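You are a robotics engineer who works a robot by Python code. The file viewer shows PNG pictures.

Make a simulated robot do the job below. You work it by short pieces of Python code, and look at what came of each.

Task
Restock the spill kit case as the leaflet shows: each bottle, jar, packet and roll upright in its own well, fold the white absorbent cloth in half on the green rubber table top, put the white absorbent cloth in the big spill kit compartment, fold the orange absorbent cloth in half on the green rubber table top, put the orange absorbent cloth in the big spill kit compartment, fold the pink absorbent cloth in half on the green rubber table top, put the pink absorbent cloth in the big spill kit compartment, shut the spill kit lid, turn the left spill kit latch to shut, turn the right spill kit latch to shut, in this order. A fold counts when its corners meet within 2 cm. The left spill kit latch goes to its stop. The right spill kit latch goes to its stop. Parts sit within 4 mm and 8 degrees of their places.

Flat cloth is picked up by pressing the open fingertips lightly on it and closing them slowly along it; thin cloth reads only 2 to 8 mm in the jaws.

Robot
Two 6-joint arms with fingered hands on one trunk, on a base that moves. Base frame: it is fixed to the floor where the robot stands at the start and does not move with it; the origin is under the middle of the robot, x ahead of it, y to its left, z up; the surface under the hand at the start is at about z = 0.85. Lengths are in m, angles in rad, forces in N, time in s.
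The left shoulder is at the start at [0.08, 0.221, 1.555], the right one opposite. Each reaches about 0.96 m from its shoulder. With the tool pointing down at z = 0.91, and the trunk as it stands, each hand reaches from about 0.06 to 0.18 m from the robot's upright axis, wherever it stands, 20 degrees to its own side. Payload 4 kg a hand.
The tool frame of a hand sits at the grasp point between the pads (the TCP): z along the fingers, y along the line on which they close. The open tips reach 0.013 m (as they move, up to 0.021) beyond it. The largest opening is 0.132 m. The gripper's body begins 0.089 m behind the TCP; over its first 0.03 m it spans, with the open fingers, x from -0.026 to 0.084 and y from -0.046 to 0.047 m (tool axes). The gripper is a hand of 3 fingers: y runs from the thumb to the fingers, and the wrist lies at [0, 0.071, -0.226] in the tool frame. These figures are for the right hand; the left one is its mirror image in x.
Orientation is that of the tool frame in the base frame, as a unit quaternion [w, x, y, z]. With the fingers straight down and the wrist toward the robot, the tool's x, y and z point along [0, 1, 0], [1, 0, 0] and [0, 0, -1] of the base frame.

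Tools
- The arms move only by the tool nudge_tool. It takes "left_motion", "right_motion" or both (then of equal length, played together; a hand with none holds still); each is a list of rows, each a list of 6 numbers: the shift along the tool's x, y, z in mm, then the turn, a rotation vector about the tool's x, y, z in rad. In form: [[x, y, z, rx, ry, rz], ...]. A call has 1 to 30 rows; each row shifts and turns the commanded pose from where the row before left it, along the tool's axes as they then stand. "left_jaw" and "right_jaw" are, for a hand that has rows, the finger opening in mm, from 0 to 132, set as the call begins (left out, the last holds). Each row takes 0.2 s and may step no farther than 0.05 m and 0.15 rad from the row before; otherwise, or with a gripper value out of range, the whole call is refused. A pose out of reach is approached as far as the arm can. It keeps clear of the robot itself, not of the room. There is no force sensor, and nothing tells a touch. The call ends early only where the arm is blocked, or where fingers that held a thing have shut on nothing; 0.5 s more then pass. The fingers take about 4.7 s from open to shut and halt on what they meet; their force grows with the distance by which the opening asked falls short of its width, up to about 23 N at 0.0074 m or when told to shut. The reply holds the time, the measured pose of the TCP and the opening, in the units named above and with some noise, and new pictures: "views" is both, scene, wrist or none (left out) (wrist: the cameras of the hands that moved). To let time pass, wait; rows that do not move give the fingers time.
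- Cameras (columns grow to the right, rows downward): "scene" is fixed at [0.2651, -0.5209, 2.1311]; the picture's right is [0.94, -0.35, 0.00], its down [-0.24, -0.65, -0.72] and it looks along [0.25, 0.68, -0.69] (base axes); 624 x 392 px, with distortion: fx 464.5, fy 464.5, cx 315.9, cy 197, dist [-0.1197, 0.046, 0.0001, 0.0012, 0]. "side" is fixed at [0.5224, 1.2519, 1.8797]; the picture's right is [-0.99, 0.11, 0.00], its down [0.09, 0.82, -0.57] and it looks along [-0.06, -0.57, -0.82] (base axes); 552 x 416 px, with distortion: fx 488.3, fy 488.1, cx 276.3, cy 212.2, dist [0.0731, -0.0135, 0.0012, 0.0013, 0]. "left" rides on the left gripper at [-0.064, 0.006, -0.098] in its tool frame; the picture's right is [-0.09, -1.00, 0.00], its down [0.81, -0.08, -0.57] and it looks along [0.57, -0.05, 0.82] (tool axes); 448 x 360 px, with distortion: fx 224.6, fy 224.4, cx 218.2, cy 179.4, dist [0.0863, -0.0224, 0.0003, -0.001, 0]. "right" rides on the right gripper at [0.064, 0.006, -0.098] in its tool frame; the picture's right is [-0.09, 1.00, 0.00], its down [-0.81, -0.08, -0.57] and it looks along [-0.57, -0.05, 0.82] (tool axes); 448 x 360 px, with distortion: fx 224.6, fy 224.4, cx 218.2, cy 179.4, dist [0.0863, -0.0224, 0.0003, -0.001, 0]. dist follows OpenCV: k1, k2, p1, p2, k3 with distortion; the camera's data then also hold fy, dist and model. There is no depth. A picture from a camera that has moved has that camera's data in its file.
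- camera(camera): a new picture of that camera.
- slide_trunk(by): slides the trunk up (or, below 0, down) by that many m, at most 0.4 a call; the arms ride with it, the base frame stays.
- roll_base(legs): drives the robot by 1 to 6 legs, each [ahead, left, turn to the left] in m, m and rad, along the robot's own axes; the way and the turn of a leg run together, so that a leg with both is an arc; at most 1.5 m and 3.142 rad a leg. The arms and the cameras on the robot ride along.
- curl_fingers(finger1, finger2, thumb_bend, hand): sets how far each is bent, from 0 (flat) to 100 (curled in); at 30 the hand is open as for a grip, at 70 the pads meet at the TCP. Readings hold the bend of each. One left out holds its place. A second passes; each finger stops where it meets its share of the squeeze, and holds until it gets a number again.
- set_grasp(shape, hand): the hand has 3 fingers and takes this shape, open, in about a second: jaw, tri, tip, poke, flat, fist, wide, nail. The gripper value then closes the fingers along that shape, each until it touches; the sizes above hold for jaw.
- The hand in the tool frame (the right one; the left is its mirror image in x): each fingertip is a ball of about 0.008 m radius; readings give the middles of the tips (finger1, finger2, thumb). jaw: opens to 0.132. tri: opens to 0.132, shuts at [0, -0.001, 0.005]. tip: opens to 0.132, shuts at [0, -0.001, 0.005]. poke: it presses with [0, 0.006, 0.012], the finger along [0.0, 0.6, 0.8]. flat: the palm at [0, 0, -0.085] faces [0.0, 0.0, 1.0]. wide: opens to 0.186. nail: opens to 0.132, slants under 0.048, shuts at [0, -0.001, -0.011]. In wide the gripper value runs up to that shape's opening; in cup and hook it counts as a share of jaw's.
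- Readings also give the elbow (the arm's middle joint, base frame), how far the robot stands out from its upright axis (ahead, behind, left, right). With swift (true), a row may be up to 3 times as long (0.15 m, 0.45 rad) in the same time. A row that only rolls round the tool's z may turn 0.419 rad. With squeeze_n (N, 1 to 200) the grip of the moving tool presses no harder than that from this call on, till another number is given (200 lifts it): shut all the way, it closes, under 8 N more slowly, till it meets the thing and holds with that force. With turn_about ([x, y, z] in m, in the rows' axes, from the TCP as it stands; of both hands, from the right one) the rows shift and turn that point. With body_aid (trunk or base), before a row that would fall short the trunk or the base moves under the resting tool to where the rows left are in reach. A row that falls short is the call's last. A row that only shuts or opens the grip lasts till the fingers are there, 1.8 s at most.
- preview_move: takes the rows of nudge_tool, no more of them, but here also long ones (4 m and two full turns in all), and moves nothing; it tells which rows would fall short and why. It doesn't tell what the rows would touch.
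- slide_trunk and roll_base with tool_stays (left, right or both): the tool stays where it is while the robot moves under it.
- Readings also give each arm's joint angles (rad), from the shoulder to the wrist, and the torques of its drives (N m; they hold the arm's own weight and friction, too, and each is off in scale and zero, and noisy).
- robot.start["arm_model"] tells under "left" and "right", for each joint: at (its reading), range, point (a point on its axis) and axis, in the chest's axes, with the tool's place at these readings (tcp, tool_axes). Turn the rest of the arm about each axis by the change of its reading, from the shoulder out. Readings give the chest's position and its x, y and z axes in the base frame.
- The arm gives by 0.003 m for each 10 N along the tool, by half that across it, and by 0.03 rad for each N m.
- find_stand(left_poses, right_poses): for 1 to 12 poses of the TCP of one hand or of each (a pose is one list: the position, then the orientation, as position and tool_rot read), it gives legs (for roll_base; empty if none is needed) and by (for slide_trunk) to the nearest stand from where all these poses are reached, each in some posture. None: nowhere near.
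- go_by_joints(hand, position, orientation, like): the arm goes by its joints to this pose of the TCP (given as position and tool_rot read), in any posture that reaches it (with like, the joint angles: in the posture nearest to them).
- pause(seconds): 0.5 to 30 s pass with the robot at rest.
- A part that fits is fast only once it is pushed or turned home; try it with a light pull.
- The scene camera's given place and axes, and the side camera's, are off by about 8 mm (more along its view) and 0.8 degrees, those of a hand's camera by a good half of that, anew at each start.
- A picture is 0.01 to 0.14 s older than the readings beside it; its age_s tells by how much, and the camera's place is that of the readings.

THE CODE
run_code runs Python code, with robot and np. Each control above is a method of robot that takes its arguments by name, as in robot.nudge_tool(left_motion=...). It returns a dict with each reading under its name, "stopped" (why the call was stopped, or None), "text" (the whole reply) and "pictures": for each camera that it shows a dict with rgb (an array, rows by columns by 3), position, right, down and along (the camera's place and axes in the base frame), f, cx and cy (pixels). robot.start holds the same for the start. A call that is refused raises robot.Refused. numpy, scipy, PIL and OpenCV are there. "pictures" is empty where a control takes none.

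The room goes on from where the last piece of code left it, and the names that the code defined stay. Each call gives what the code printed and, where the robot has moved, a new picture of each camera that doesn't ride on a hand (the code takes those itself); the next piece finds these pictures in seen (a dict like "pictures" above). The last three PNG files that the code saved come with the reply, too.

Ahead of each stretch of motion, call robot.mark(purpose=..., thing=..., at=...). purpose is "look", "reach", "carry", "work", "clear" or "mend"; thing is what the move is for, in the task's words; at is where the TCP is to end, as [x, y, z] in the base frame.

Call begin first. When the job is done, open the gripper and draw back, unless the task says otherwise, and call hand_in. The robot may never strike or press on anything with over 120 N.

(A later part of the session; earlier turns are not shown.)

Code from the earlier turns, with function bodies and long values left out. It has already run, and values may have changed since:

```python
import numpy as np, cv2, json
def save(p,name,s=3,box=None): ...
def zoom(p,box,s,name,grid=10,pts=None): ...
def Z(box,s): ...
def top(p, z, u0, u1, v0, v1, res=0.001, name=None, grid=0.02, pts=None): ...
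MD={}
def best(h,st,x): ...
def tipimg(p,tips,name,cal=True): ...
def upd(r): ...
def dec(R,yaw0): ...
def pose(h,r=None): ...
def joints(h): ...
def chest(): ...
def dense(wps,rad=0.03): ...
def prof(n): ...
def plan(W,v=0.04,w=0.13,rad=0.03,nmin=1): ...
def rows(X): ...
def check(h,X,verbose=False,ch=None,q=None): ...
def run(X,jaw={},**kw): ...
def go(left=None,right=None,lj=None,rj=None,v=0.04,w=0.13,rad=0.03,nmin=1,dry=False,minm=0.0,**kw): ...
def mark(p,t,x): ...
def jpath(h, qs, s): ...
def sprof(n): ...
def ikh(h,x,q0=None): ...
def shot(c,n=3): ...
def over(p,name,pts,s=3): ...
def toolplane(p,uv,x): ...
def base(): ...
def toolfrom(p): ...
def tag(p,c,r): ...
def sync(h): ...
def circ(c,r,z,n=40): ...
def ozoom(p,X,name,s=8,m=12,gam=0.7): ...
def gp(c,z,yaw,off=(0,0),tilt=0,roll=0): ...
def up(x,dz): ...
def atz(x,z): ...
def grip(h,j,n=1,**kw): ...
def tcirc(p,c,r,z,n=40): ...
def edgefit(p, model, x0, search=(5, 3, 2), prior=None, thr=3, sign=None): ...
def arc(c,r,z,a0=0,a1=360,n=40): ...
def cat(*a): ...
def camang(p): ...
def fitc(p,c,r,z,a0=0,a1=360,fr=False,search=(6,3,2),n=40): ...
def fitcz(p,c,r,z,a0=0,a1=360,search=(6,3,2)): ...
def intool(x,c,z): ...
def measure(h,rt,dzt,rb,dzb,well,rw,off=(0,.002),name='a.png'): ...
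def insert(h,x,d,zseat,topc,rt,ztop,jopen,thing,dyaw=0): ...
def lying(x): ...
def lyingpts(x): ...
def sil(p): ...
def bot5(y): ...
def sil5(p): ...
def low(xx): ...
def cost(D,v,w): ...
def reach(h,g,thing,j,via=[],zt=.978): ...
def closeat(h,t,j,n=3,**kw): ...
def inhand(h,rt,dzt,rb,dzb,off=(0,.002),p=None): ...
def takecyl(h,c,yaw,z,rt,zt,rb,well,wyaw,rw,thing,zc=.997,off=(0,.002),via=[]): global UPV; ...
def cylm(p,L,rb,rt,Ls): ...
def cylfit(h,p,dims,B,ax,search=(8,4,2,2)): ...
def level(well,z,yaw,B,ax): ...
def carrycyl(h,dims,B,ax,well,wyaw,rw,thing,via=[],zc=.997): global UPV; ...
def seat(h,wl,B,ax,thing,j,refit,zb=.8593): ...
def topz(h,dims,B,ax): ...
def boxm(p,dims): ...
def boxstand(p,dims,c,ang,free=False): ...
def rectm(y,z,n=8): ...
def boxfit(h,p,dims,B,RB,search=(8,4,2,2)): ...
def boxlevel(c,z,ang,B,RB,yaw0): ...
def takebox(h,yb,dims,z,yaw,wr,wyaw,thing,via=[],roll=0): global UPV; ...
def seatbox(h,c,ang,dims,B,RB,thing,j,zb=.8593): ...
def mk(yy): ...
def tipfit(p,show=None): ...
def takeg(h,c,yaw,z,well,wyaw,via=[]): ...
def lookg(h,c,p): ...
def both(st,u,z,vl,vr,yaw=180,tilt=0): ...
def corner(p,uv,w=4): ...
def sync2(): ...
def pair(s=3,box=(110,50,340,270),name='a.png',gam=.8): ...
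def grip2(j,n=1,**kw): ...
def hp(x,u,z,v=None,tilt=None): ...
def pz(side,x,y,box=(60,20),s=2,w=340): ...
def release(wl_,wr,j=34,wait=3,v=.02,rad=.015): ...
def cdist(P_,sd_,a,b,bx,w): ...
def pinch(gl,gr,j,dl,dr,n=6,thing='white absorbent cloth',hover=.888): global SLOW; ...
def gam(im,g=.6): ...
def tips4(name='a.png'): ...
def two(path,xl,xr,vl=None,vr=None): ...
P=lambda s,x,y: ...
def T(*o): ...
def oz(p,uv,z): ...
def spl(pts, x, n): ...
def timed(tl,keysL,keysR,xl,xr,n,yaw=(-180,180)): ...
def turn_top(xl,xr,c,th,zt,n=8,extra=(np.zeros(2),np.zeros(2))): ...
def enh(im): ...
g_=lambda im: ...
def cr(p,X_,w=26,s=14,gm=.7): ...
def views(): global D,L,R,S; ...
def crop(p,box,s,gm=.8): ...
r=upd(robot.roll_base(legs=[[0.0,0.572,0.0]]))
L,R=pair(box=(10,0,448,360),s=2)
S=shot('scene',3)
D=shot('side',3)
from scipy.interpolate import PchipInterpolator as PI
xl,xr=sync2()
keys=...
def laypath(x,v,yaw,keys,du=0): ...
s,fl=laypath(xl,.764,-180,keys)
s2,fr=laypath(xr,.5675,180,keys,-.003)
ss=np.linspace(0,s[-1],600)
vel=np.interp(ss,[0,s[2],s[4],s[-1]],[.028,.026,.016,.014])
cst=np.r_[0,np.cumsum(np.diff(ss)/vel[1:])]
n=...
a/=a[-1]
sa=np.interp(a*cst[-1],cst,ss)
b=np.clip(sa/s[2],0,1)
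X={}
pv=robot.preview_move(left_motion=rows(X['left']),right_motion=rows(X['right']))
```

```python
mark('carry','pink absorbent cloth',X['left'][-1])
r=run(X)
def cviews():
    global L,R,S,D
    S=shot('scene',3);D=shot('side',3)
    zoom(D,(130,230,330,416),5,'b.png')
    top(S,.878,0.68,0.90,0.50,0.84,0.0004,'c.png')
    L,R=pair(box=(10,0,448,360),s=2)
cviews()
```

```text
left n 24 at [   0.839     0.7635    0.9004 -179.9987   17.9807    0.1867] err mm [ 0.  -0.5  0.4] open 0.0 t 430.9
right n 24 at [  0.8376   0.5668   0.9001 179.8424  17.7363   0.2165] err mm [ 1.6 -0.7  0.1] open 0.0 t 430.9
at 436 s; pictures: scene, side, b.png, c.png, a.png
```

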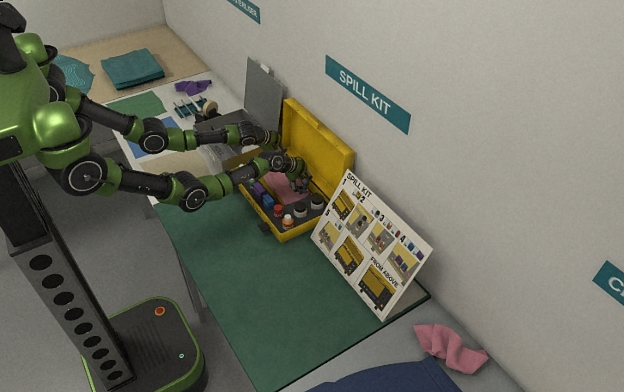

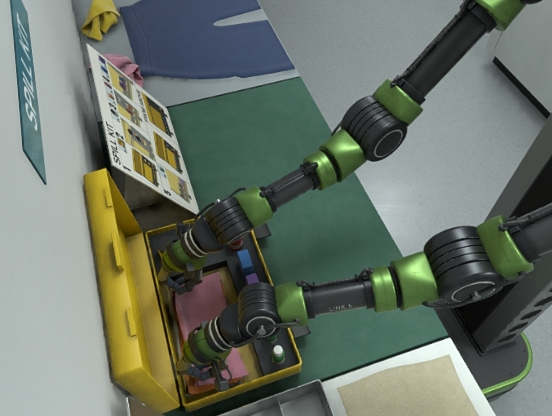

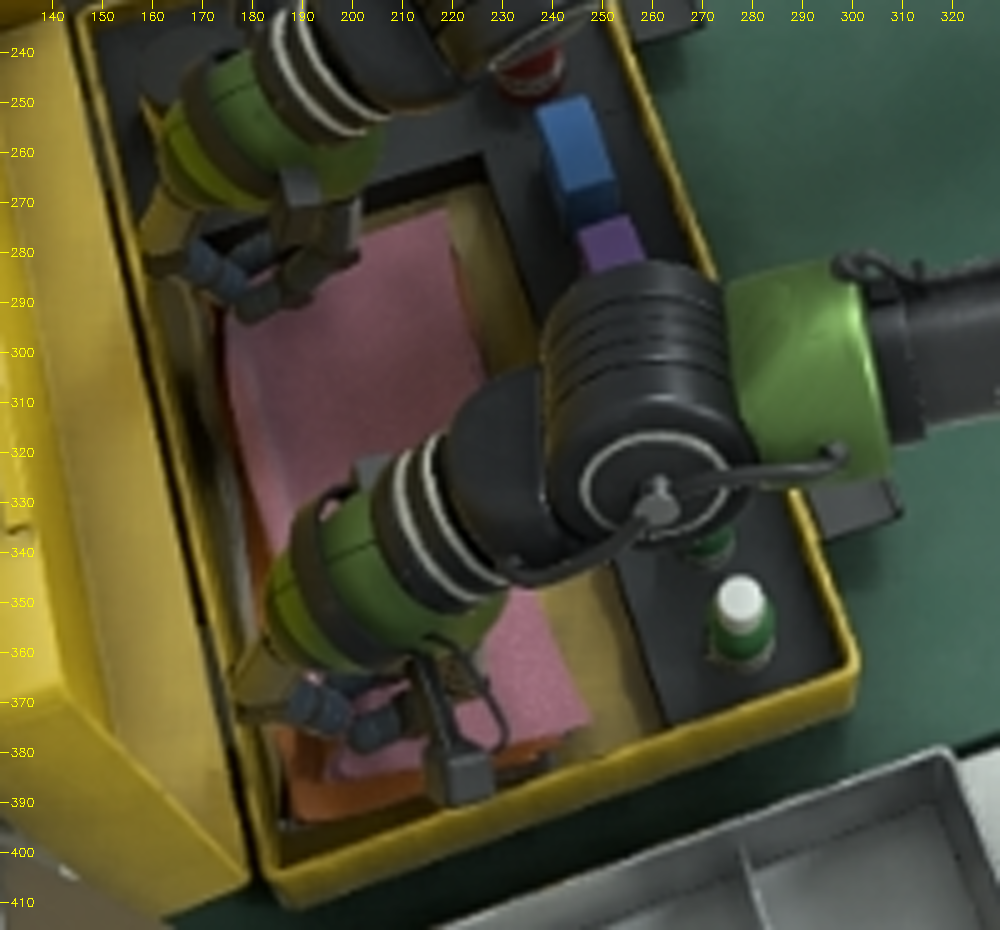

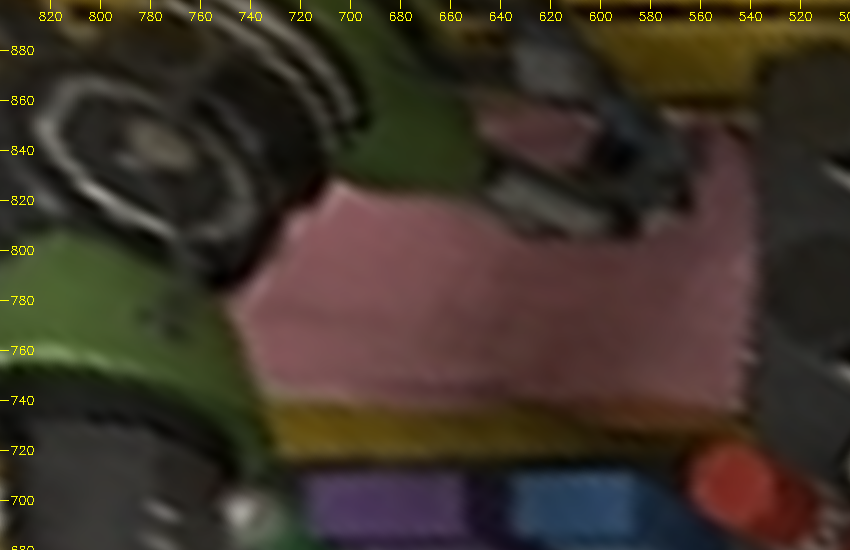

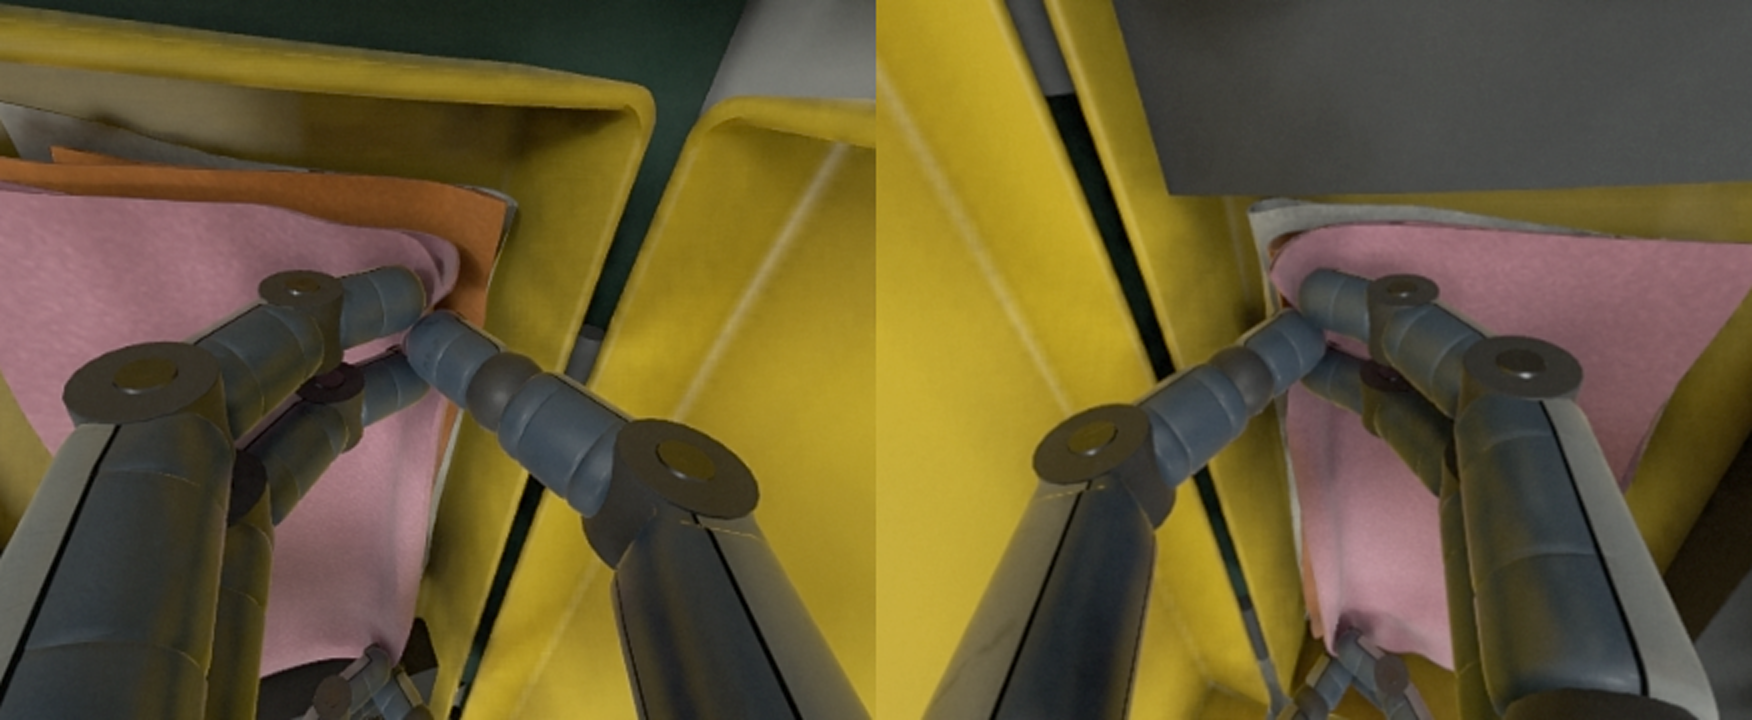

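```python
D=shot('side',6);S=shot('scene',6);L=shot('left',5);R=shot('right',5)
save(np.hstack([crop(D,(222,355,262,395),18),crop(D,(198,255,238,295),18)]),'a.png',1)
save(np.hstack([crop(L,(0,40,110,130),8,.6),crop(R,(338,90,448,180),8,.6)]),'b.png',1)
print(oz(D,(247.5,373.5),.875),oz(D,(218.5,271.5),.877))
```

```text
[0.7423 0.794  0.875 ] [0.7384 0.5508 0.877 ]
at 448 s; pictures: a.png, b.png
```

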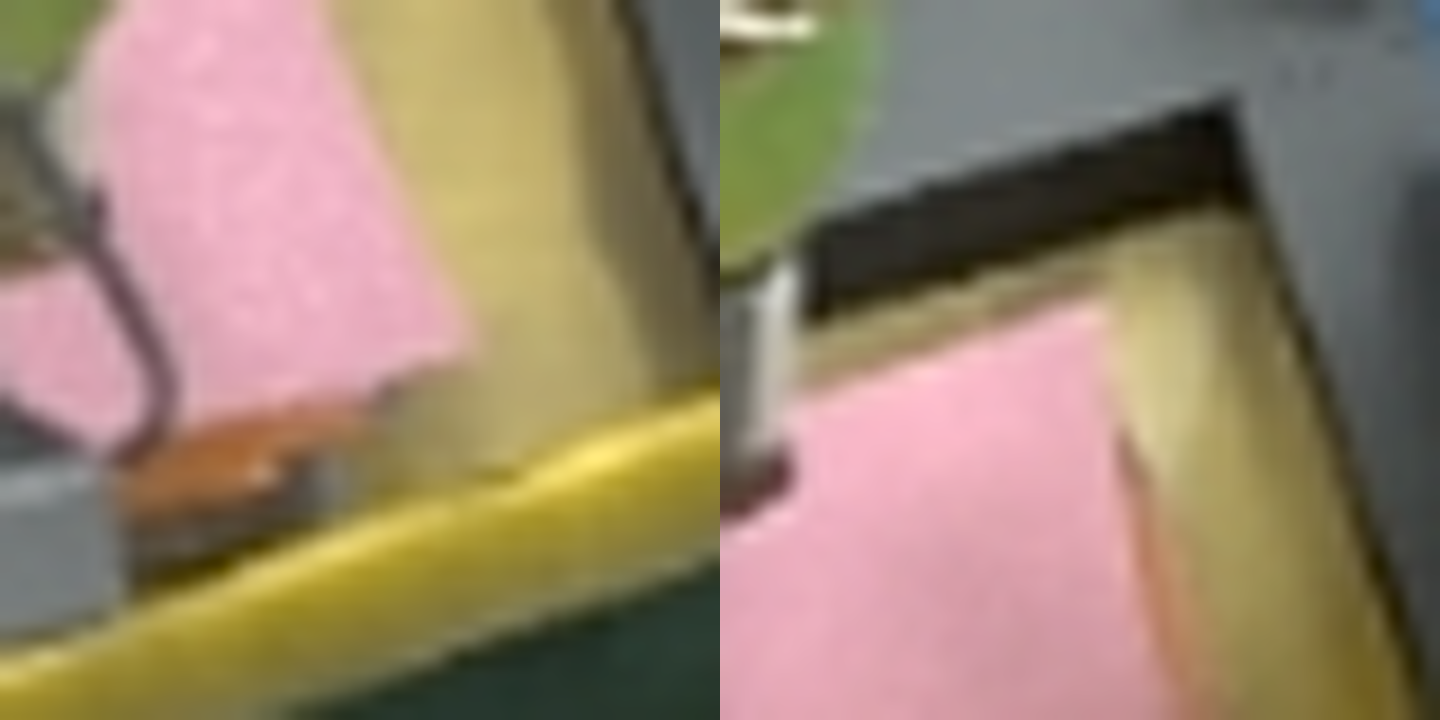

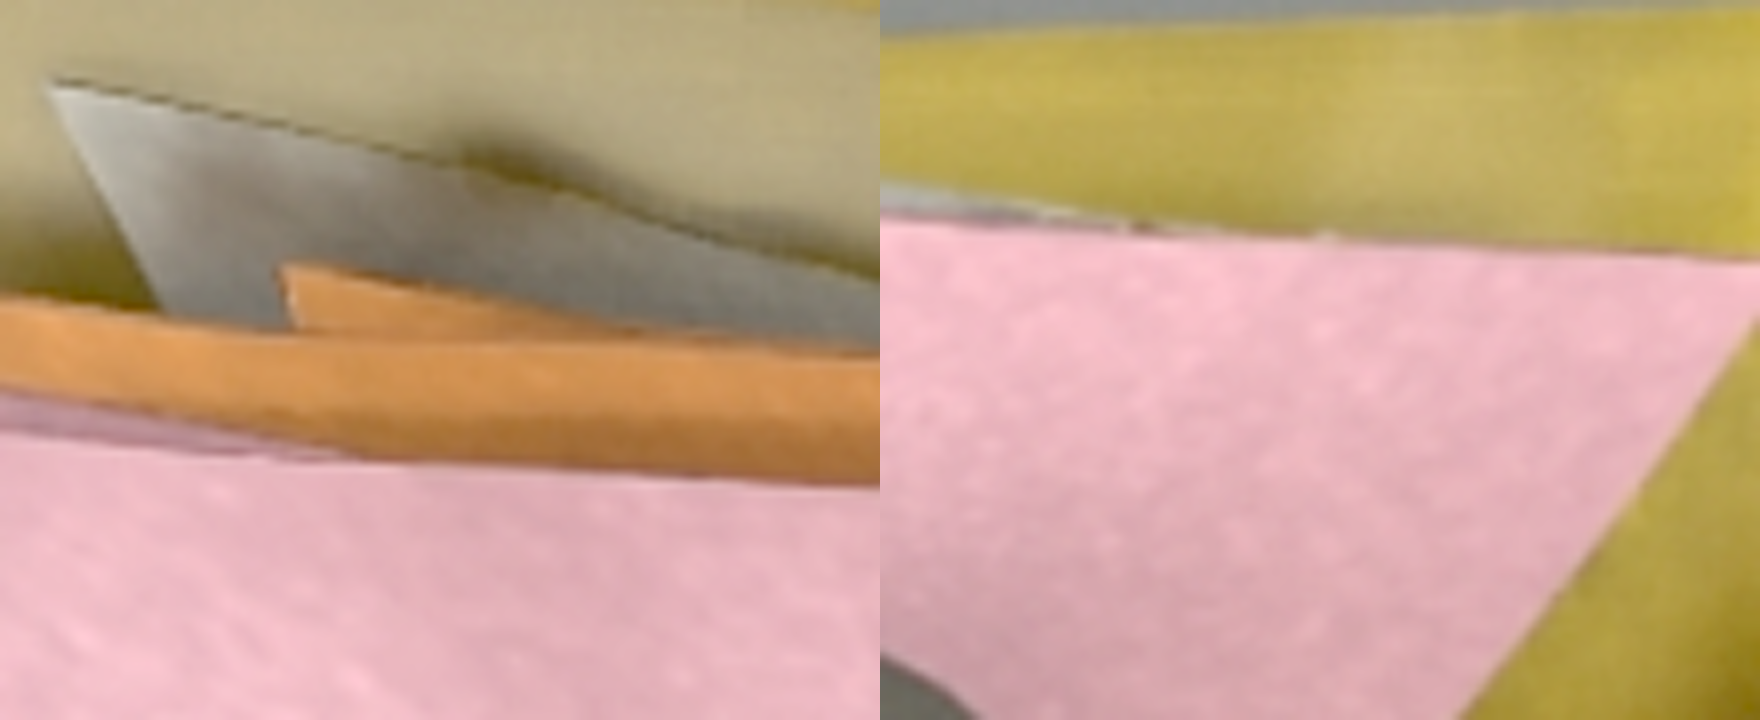

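```python
xl,xr=sync2();SLOW=None
wl_=[hp(xl,.841,.914),hp(xl,.836,.94,tilt=16),hp(xl,.795,.975,tilt=12)]
wr=[hp(xr,.839,.914),hp(xr,.834,.94,tilt=16),hp(xr,.795,.975,tilt=12)]
mark('clear','pink absorbent cloth',wl_[-1])
r=release(wl_,wr,j=22,wait=2,v=.014,rad=.015)
cviews()
```

```text
left n 11 at [   0.7946    0.764     0.9756 -179.8439   12.0638    0.2059] err mm [-0.4 -0.   0.6] open 0.0221 t 456.2
right n 11 at [  0.795    0.5668   0.9751 179.8482  12.2107   0.3531] err mm [-0.  -0.4  0.1] open 0.0218 t 456.2
at 456 s; pictures: scene, side, b.png, c.png, a.png
```

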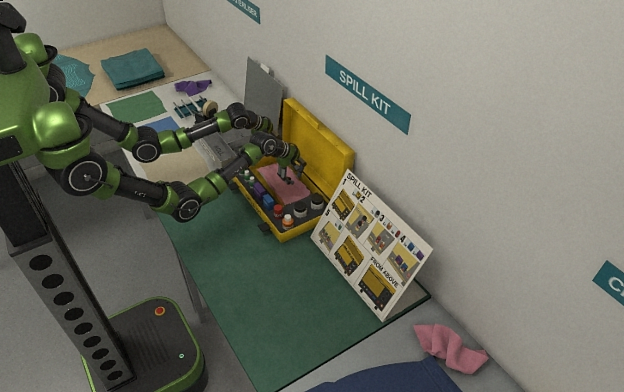

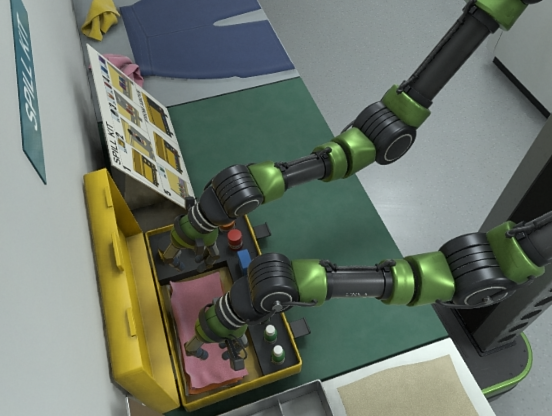

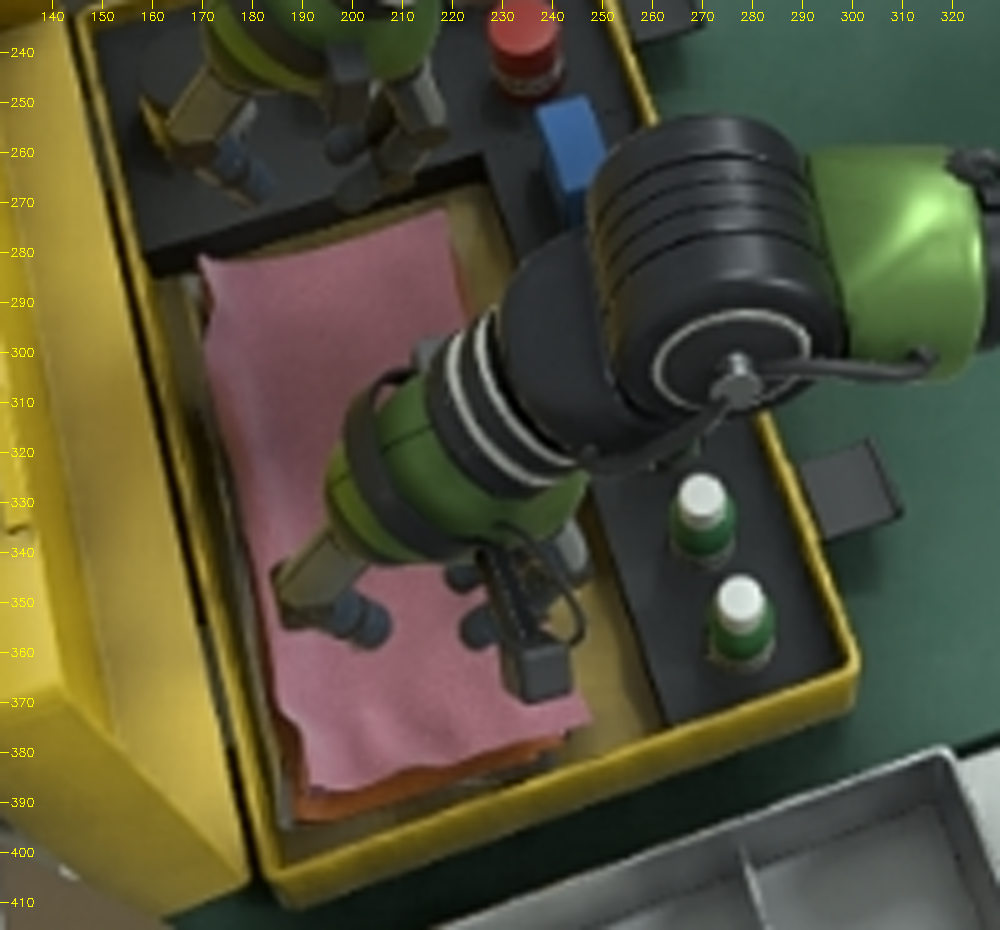

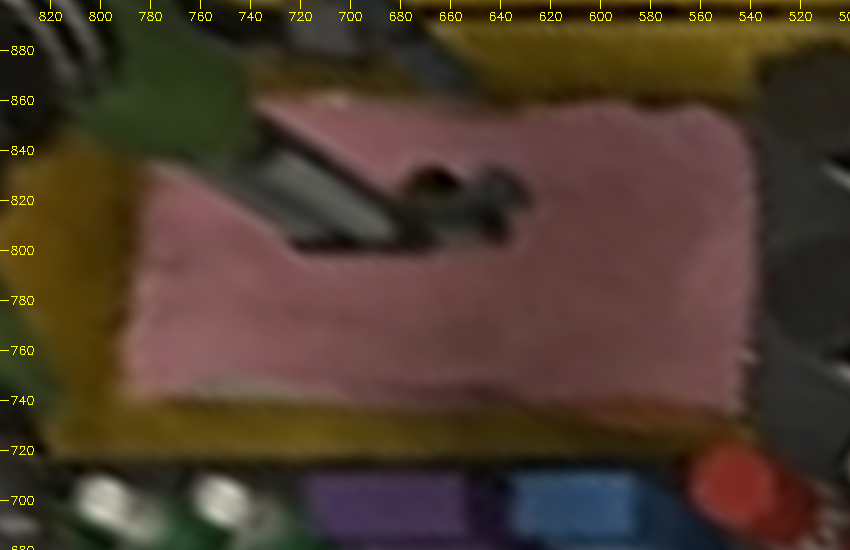

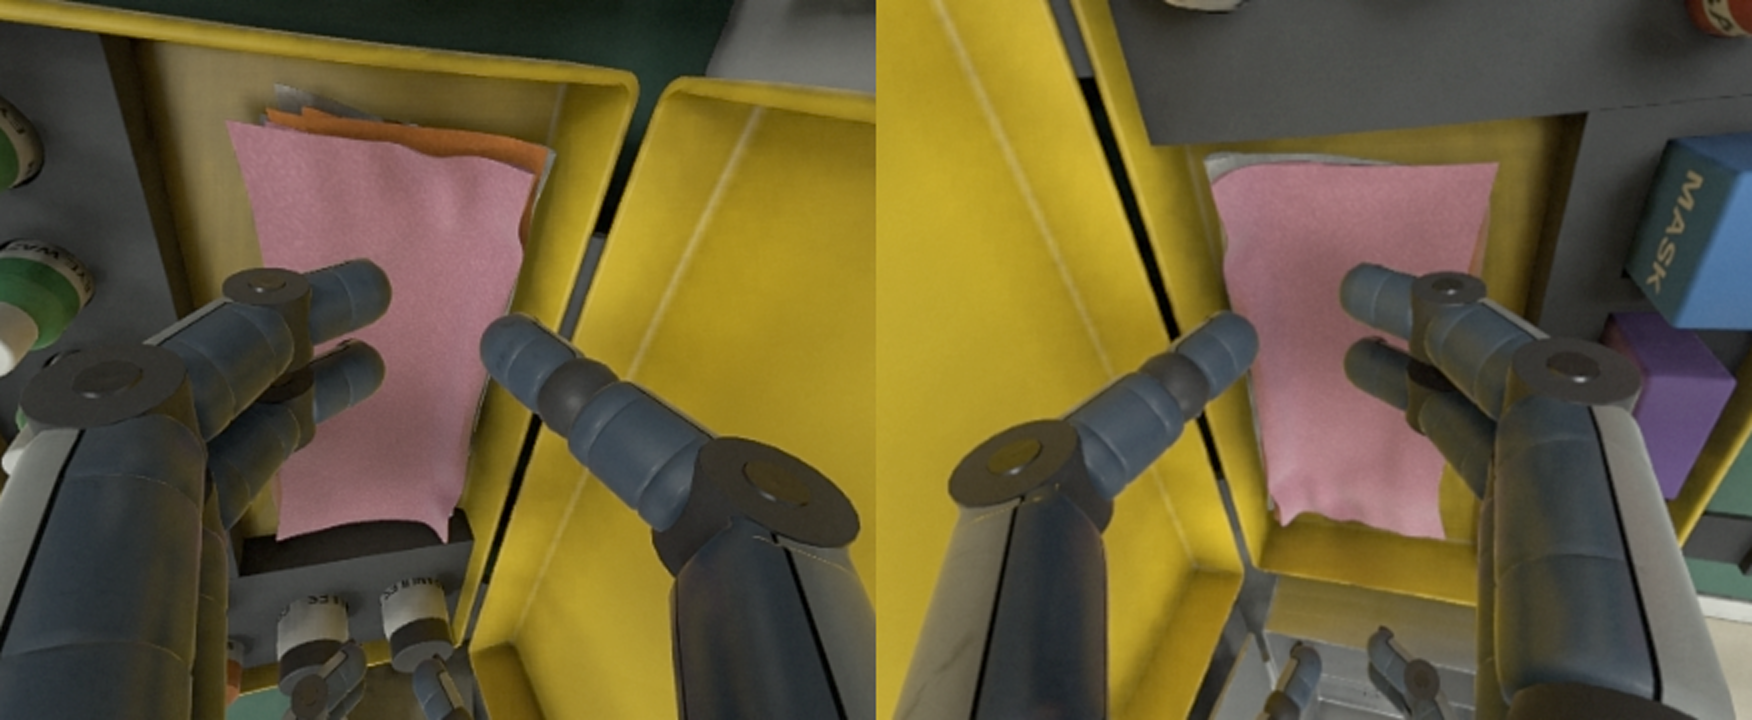

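```python
L=shot('left',6);R=shot('right',6);D=shot('side',6);S=shot('scene',6)
save(np.hstack([crop(L,(110,35,190,95),11,.7),crop(R,(265,60,345,120),11,.7)]),'a.png',1)
save(np.hstack([crop(R,(240,240,300,290),14,.7),crop(L,(135,235,195,285),14,.7)]),'b.png',1)
print('LT',T((L,P('L',226,121)),(R,P('R',1444,538))),'RT',T((R,P('R',1499,162)),(L,P('L',277,542))))
print('noseL',T((L,P('L',536,175)),(R,P('R',1284,527))),'noseR',T((R,P('R',1212,183)),(L,P('L',446,545))))
save(np.hstack([crop(S,(255,155,300,200),16),crop(S,(275,180,320,225),16)]),'c.png',1)
```

```text
LT (array([0.7405, 0.7944, 0.873 ]), [0.9, 0.9]) RT (array([0.7375, 0.5469, 0.8757]), [0.7, 0.7])
noseL (array([0.853 , 0.7861, 0.8884]), [1.9, 1.9]) noseR (array([0.8482, 0.5451, 0.8939]), [1.0, 1.0])
at 456 s; pictures: a.png, b.png, c.png
```

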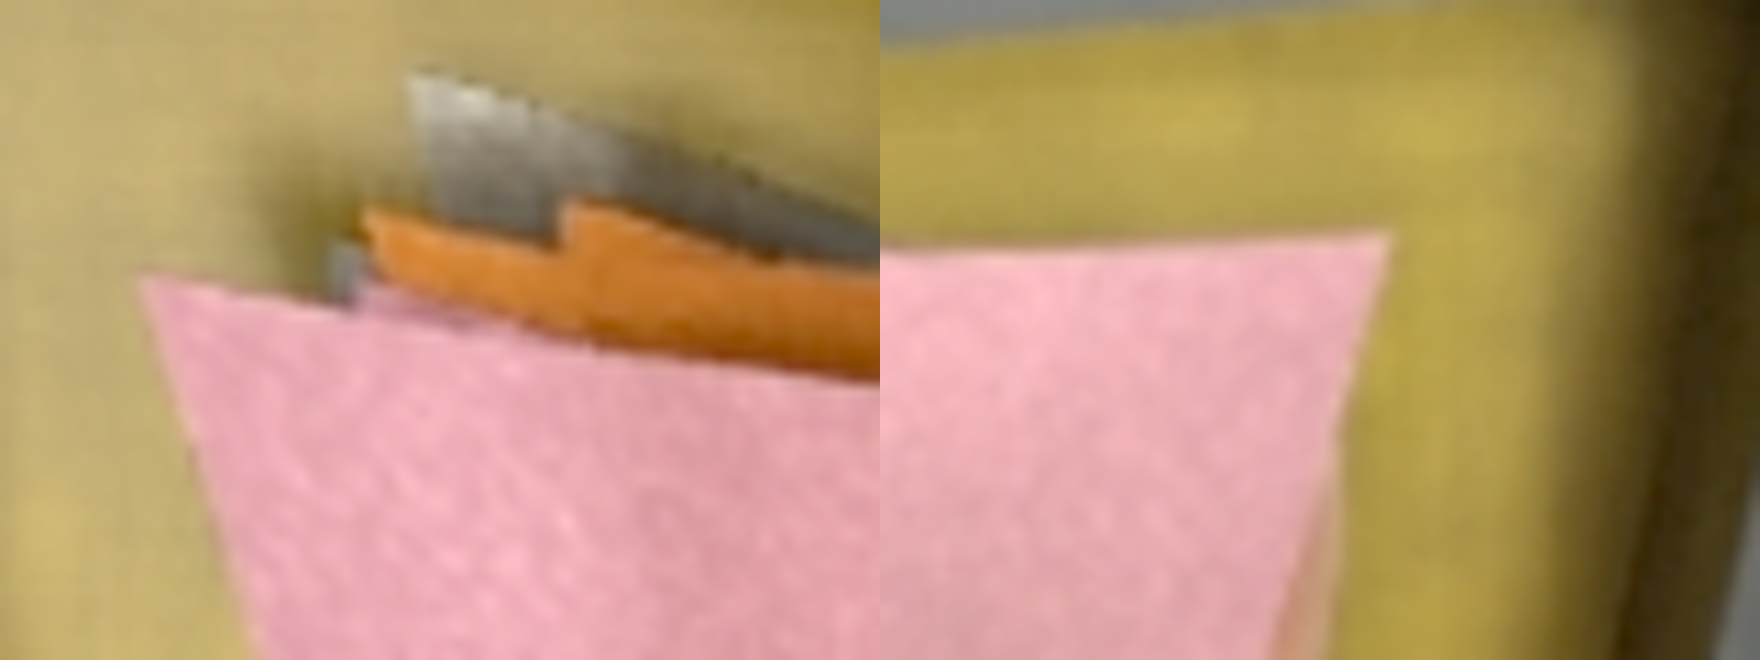

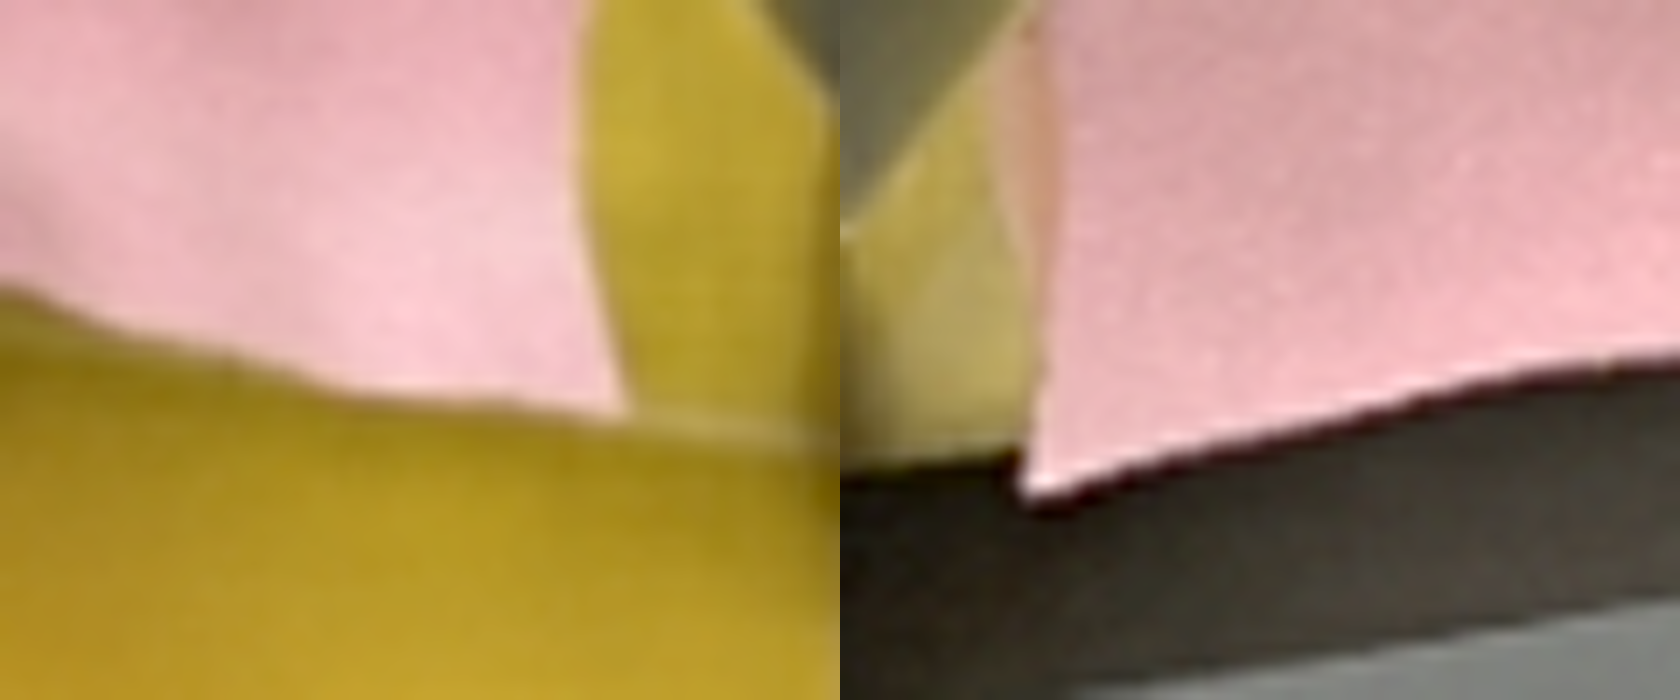

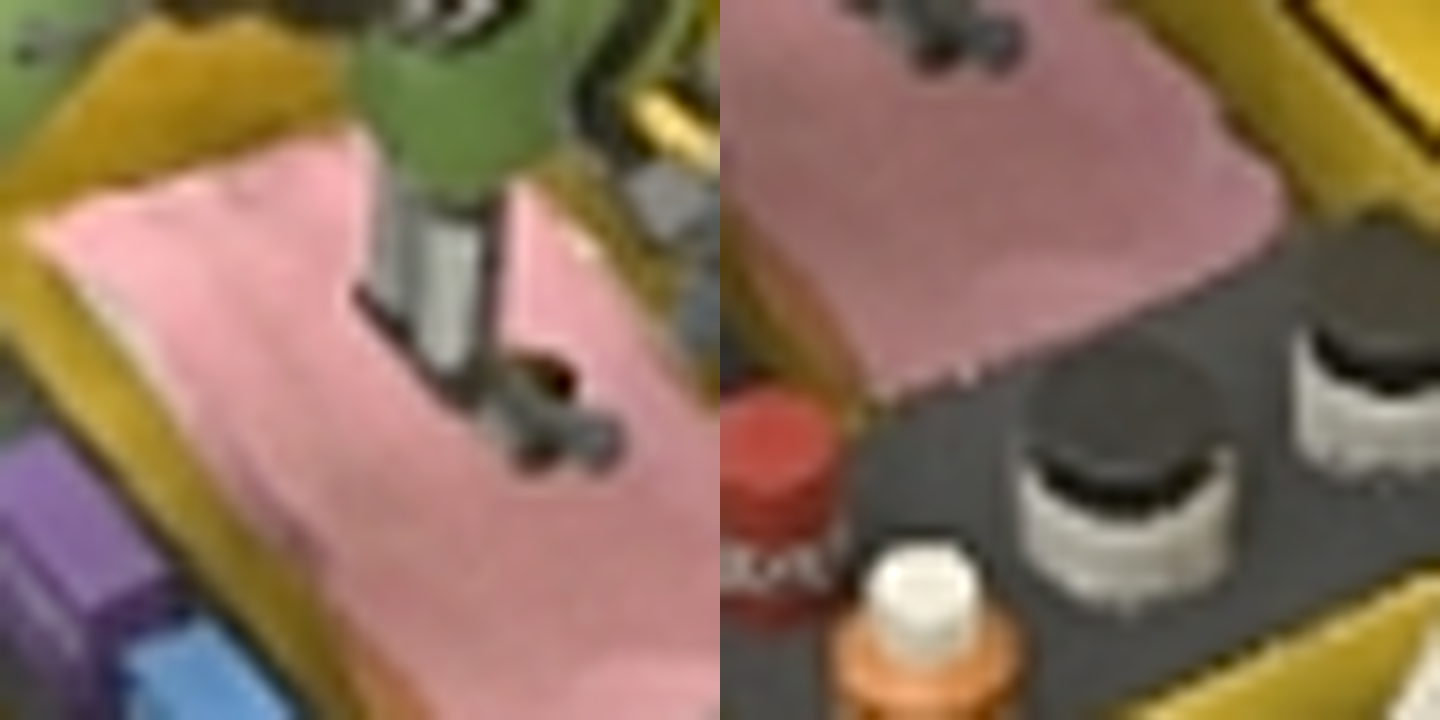

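```python
z1=Z((110,35),11)
for nm,p,zs_ in(('pink top',(137,272),[.873]),('pink bot',(358,285),[.869,.873]),('orange top',(362,205),[.866,.870]),('orange 2nd',(565,200),[.862,.866]),('white a',(408,75),[.858,.862]),('white b',(330,243),[.858,.862])):
    print(nm,[oz(L,z1(*p),z) for z in zs_])
zoom(S,(270,85,370,185),10,'a.png');zoom(D,(75,160,175,416),4,'b.png')
zoom(D,(95,220,145,285),14,'c.png')
print(MD['right']['rng'],MD['left']['rng'])
```

```text
pink top [array([0.7412, 0.7948, 0.873 ])]
pink bot [array([0.754 , 0.7946, 0.869 ]), array([0.7543, 0.7952, 0.873 ])]
orange top [array([0.7546, 0.7988, 0.866 ]), array([0.7549, 0.7993, 0.87  ])]
orange 2nd [array([0.7676, 0.7996, 0.862 ]), array([0.7675, 0.8002, 0.866 ])]
white a [array([0.7579, 0.8054, 0.858 ]), array([0.7581, 0.8058, 0.862 ])]
white b [array([0.7518, 0.7952, 0.858 ]), array([0.7521, 0.7958, 0.862 ])]
[[-1.8675  1.8675]
 [-1.1519  2.1642]
 [ 0.0349  2.5656]
 [-2.8623  2.8623]
 [-2.0071  2.0071]
 [-3.002   3.002 ]] [[-1.8675  1.8675]
 [-1.1519  2.1642]
 [ 0.0349  2.5656]
 [-2.8623  2.8623]
 [-2.0071  2.0071]
 [-3.002   3.002 ]]
at 456 s; pictures: a.png, b.png, c.png
```

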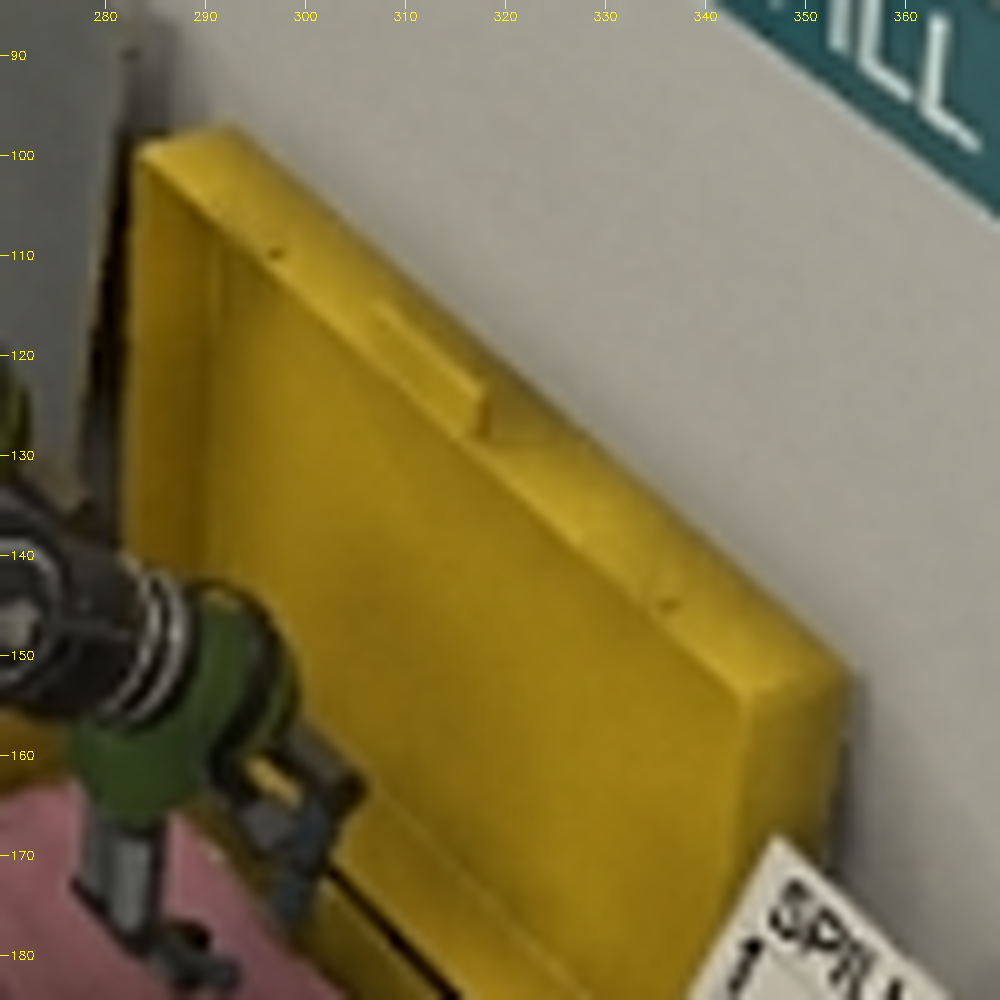

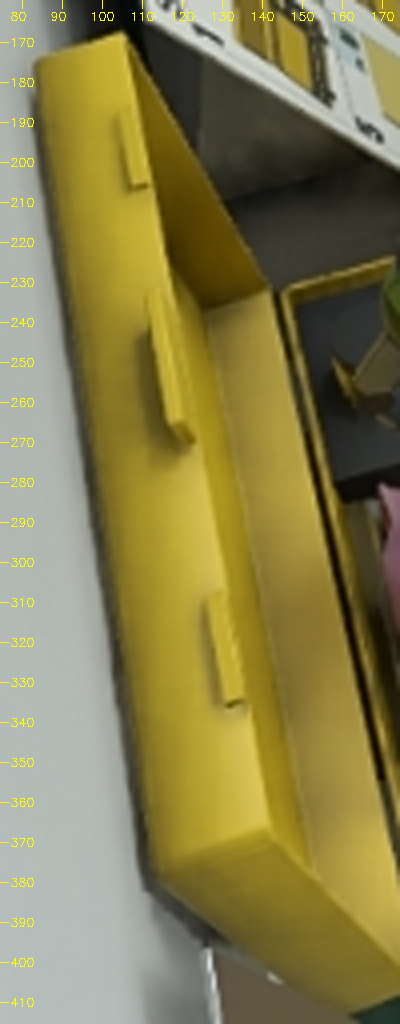

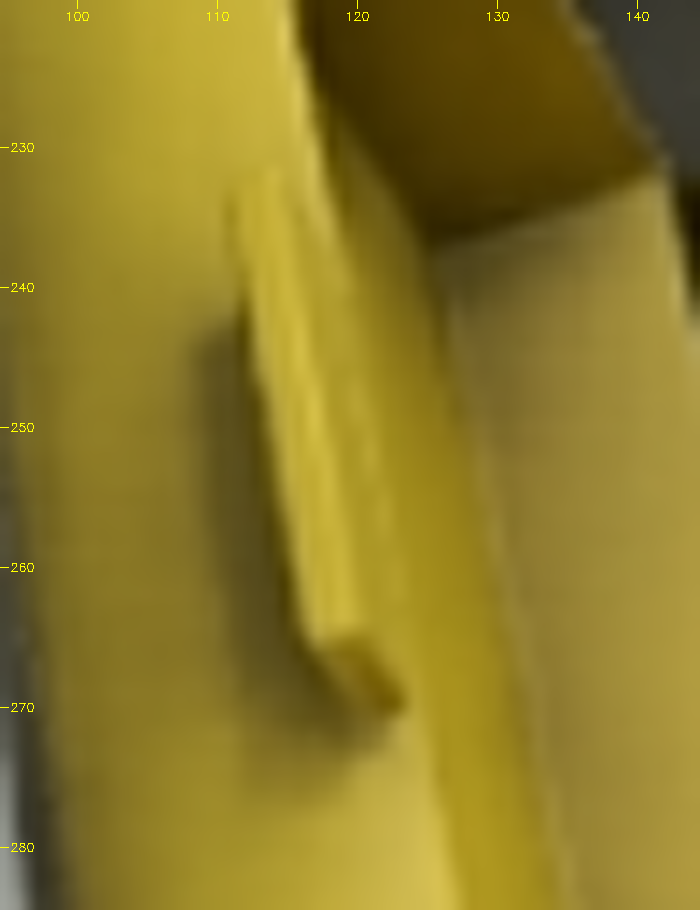

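```python
print('tab R front top',T((S,(317.0,123.8)),(D,(114.2,232.3))))
print('tab R back top',T((S,(318.3,123.2)),(D,(111.3,233))))
print('tab L front top',T((S,(306.6,115.5)),(D,(120,264.6))))
print('tab L back top',T((S,(308,114.8)),(D,(117,265.3))))
print('lid rim R top',T((S,(344,153.8)),(D,(105.3,168))),'rim L top',T((S,(283.5,99.8)),(D,(141,367.5))))
print('lid outer R top',T((S,(354,151)),(D,(83,174))),'outer L top',T((S,(292,96.8)),(D,(111.5,378))))
# hinge knuckles in the hand cameras
print('knuckle L',T((L,P('L',598,234)),(R,P('R',1248,566))),'knuckle R',T((R,P('R',1086,78)),(L,P('L',485,583))))
save(np.hstack([crop(L,(280,20,400,180),6,.7),crop(R,(60,0,180,160),6,.7)]),'a.png',1)
zoom(D,(235,205,325,350),7,'b.png');zoom(S,(220,165,295,250),12,'c.png')
print(sync2(),joints('right'),joints('left'),base(),chest()[0])
```

```text
tab R front top (array([0.9016, 0.5793, 1.1691]), [0.9, 0.9])
tab R back top (array([0.9067, 0.5793, 1.1696]), [1.3, 1.3])
tab L front top (array([0.9006, 0.646 , 1.1677]), [0.4, 0.4])
tab L back top (array([0.9059, 0.6459, 1.1686]), [0.3, 0.3])
lid rim R top (array([0.8999, 0.4079, 1.1481]), [1.0, 1.0]) rim L top (array([0.8999, 0.8169, 1.1447]), [0.4, 0.4])
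lid outer R top (array([0.942 , 0.4062, 1.144 ]), [0.2, 0.2]) outer L top (array([0.9415, 0.8183, 1.1447]), [2.0, 2.0])
knuckle L (array([0.8643, 0.776 , 0.925 ]), [0.5, 0.5]) knuckle R (array([0.8803, 0.5076, 0.9043]), [0.4, 0.4])
(array([   0.7948,    0.7645,    0.9756, -179.922 ,   12.0805,    0.0597]), array([  0.794 ,   0.5674,   0.9752, 179.8783,  12.1398,   0.1151])) [-0.211  0.592  1.203 -0.234 -0.908 -2.859] [-0.211  0.599  1.192 -0.201 -0.899 -2.89 ] [0.0206 0.6588 0.6926] [0.0286 0.6586 1.4342]
at 456 s; pictures: a.png, b.png, c.png
```

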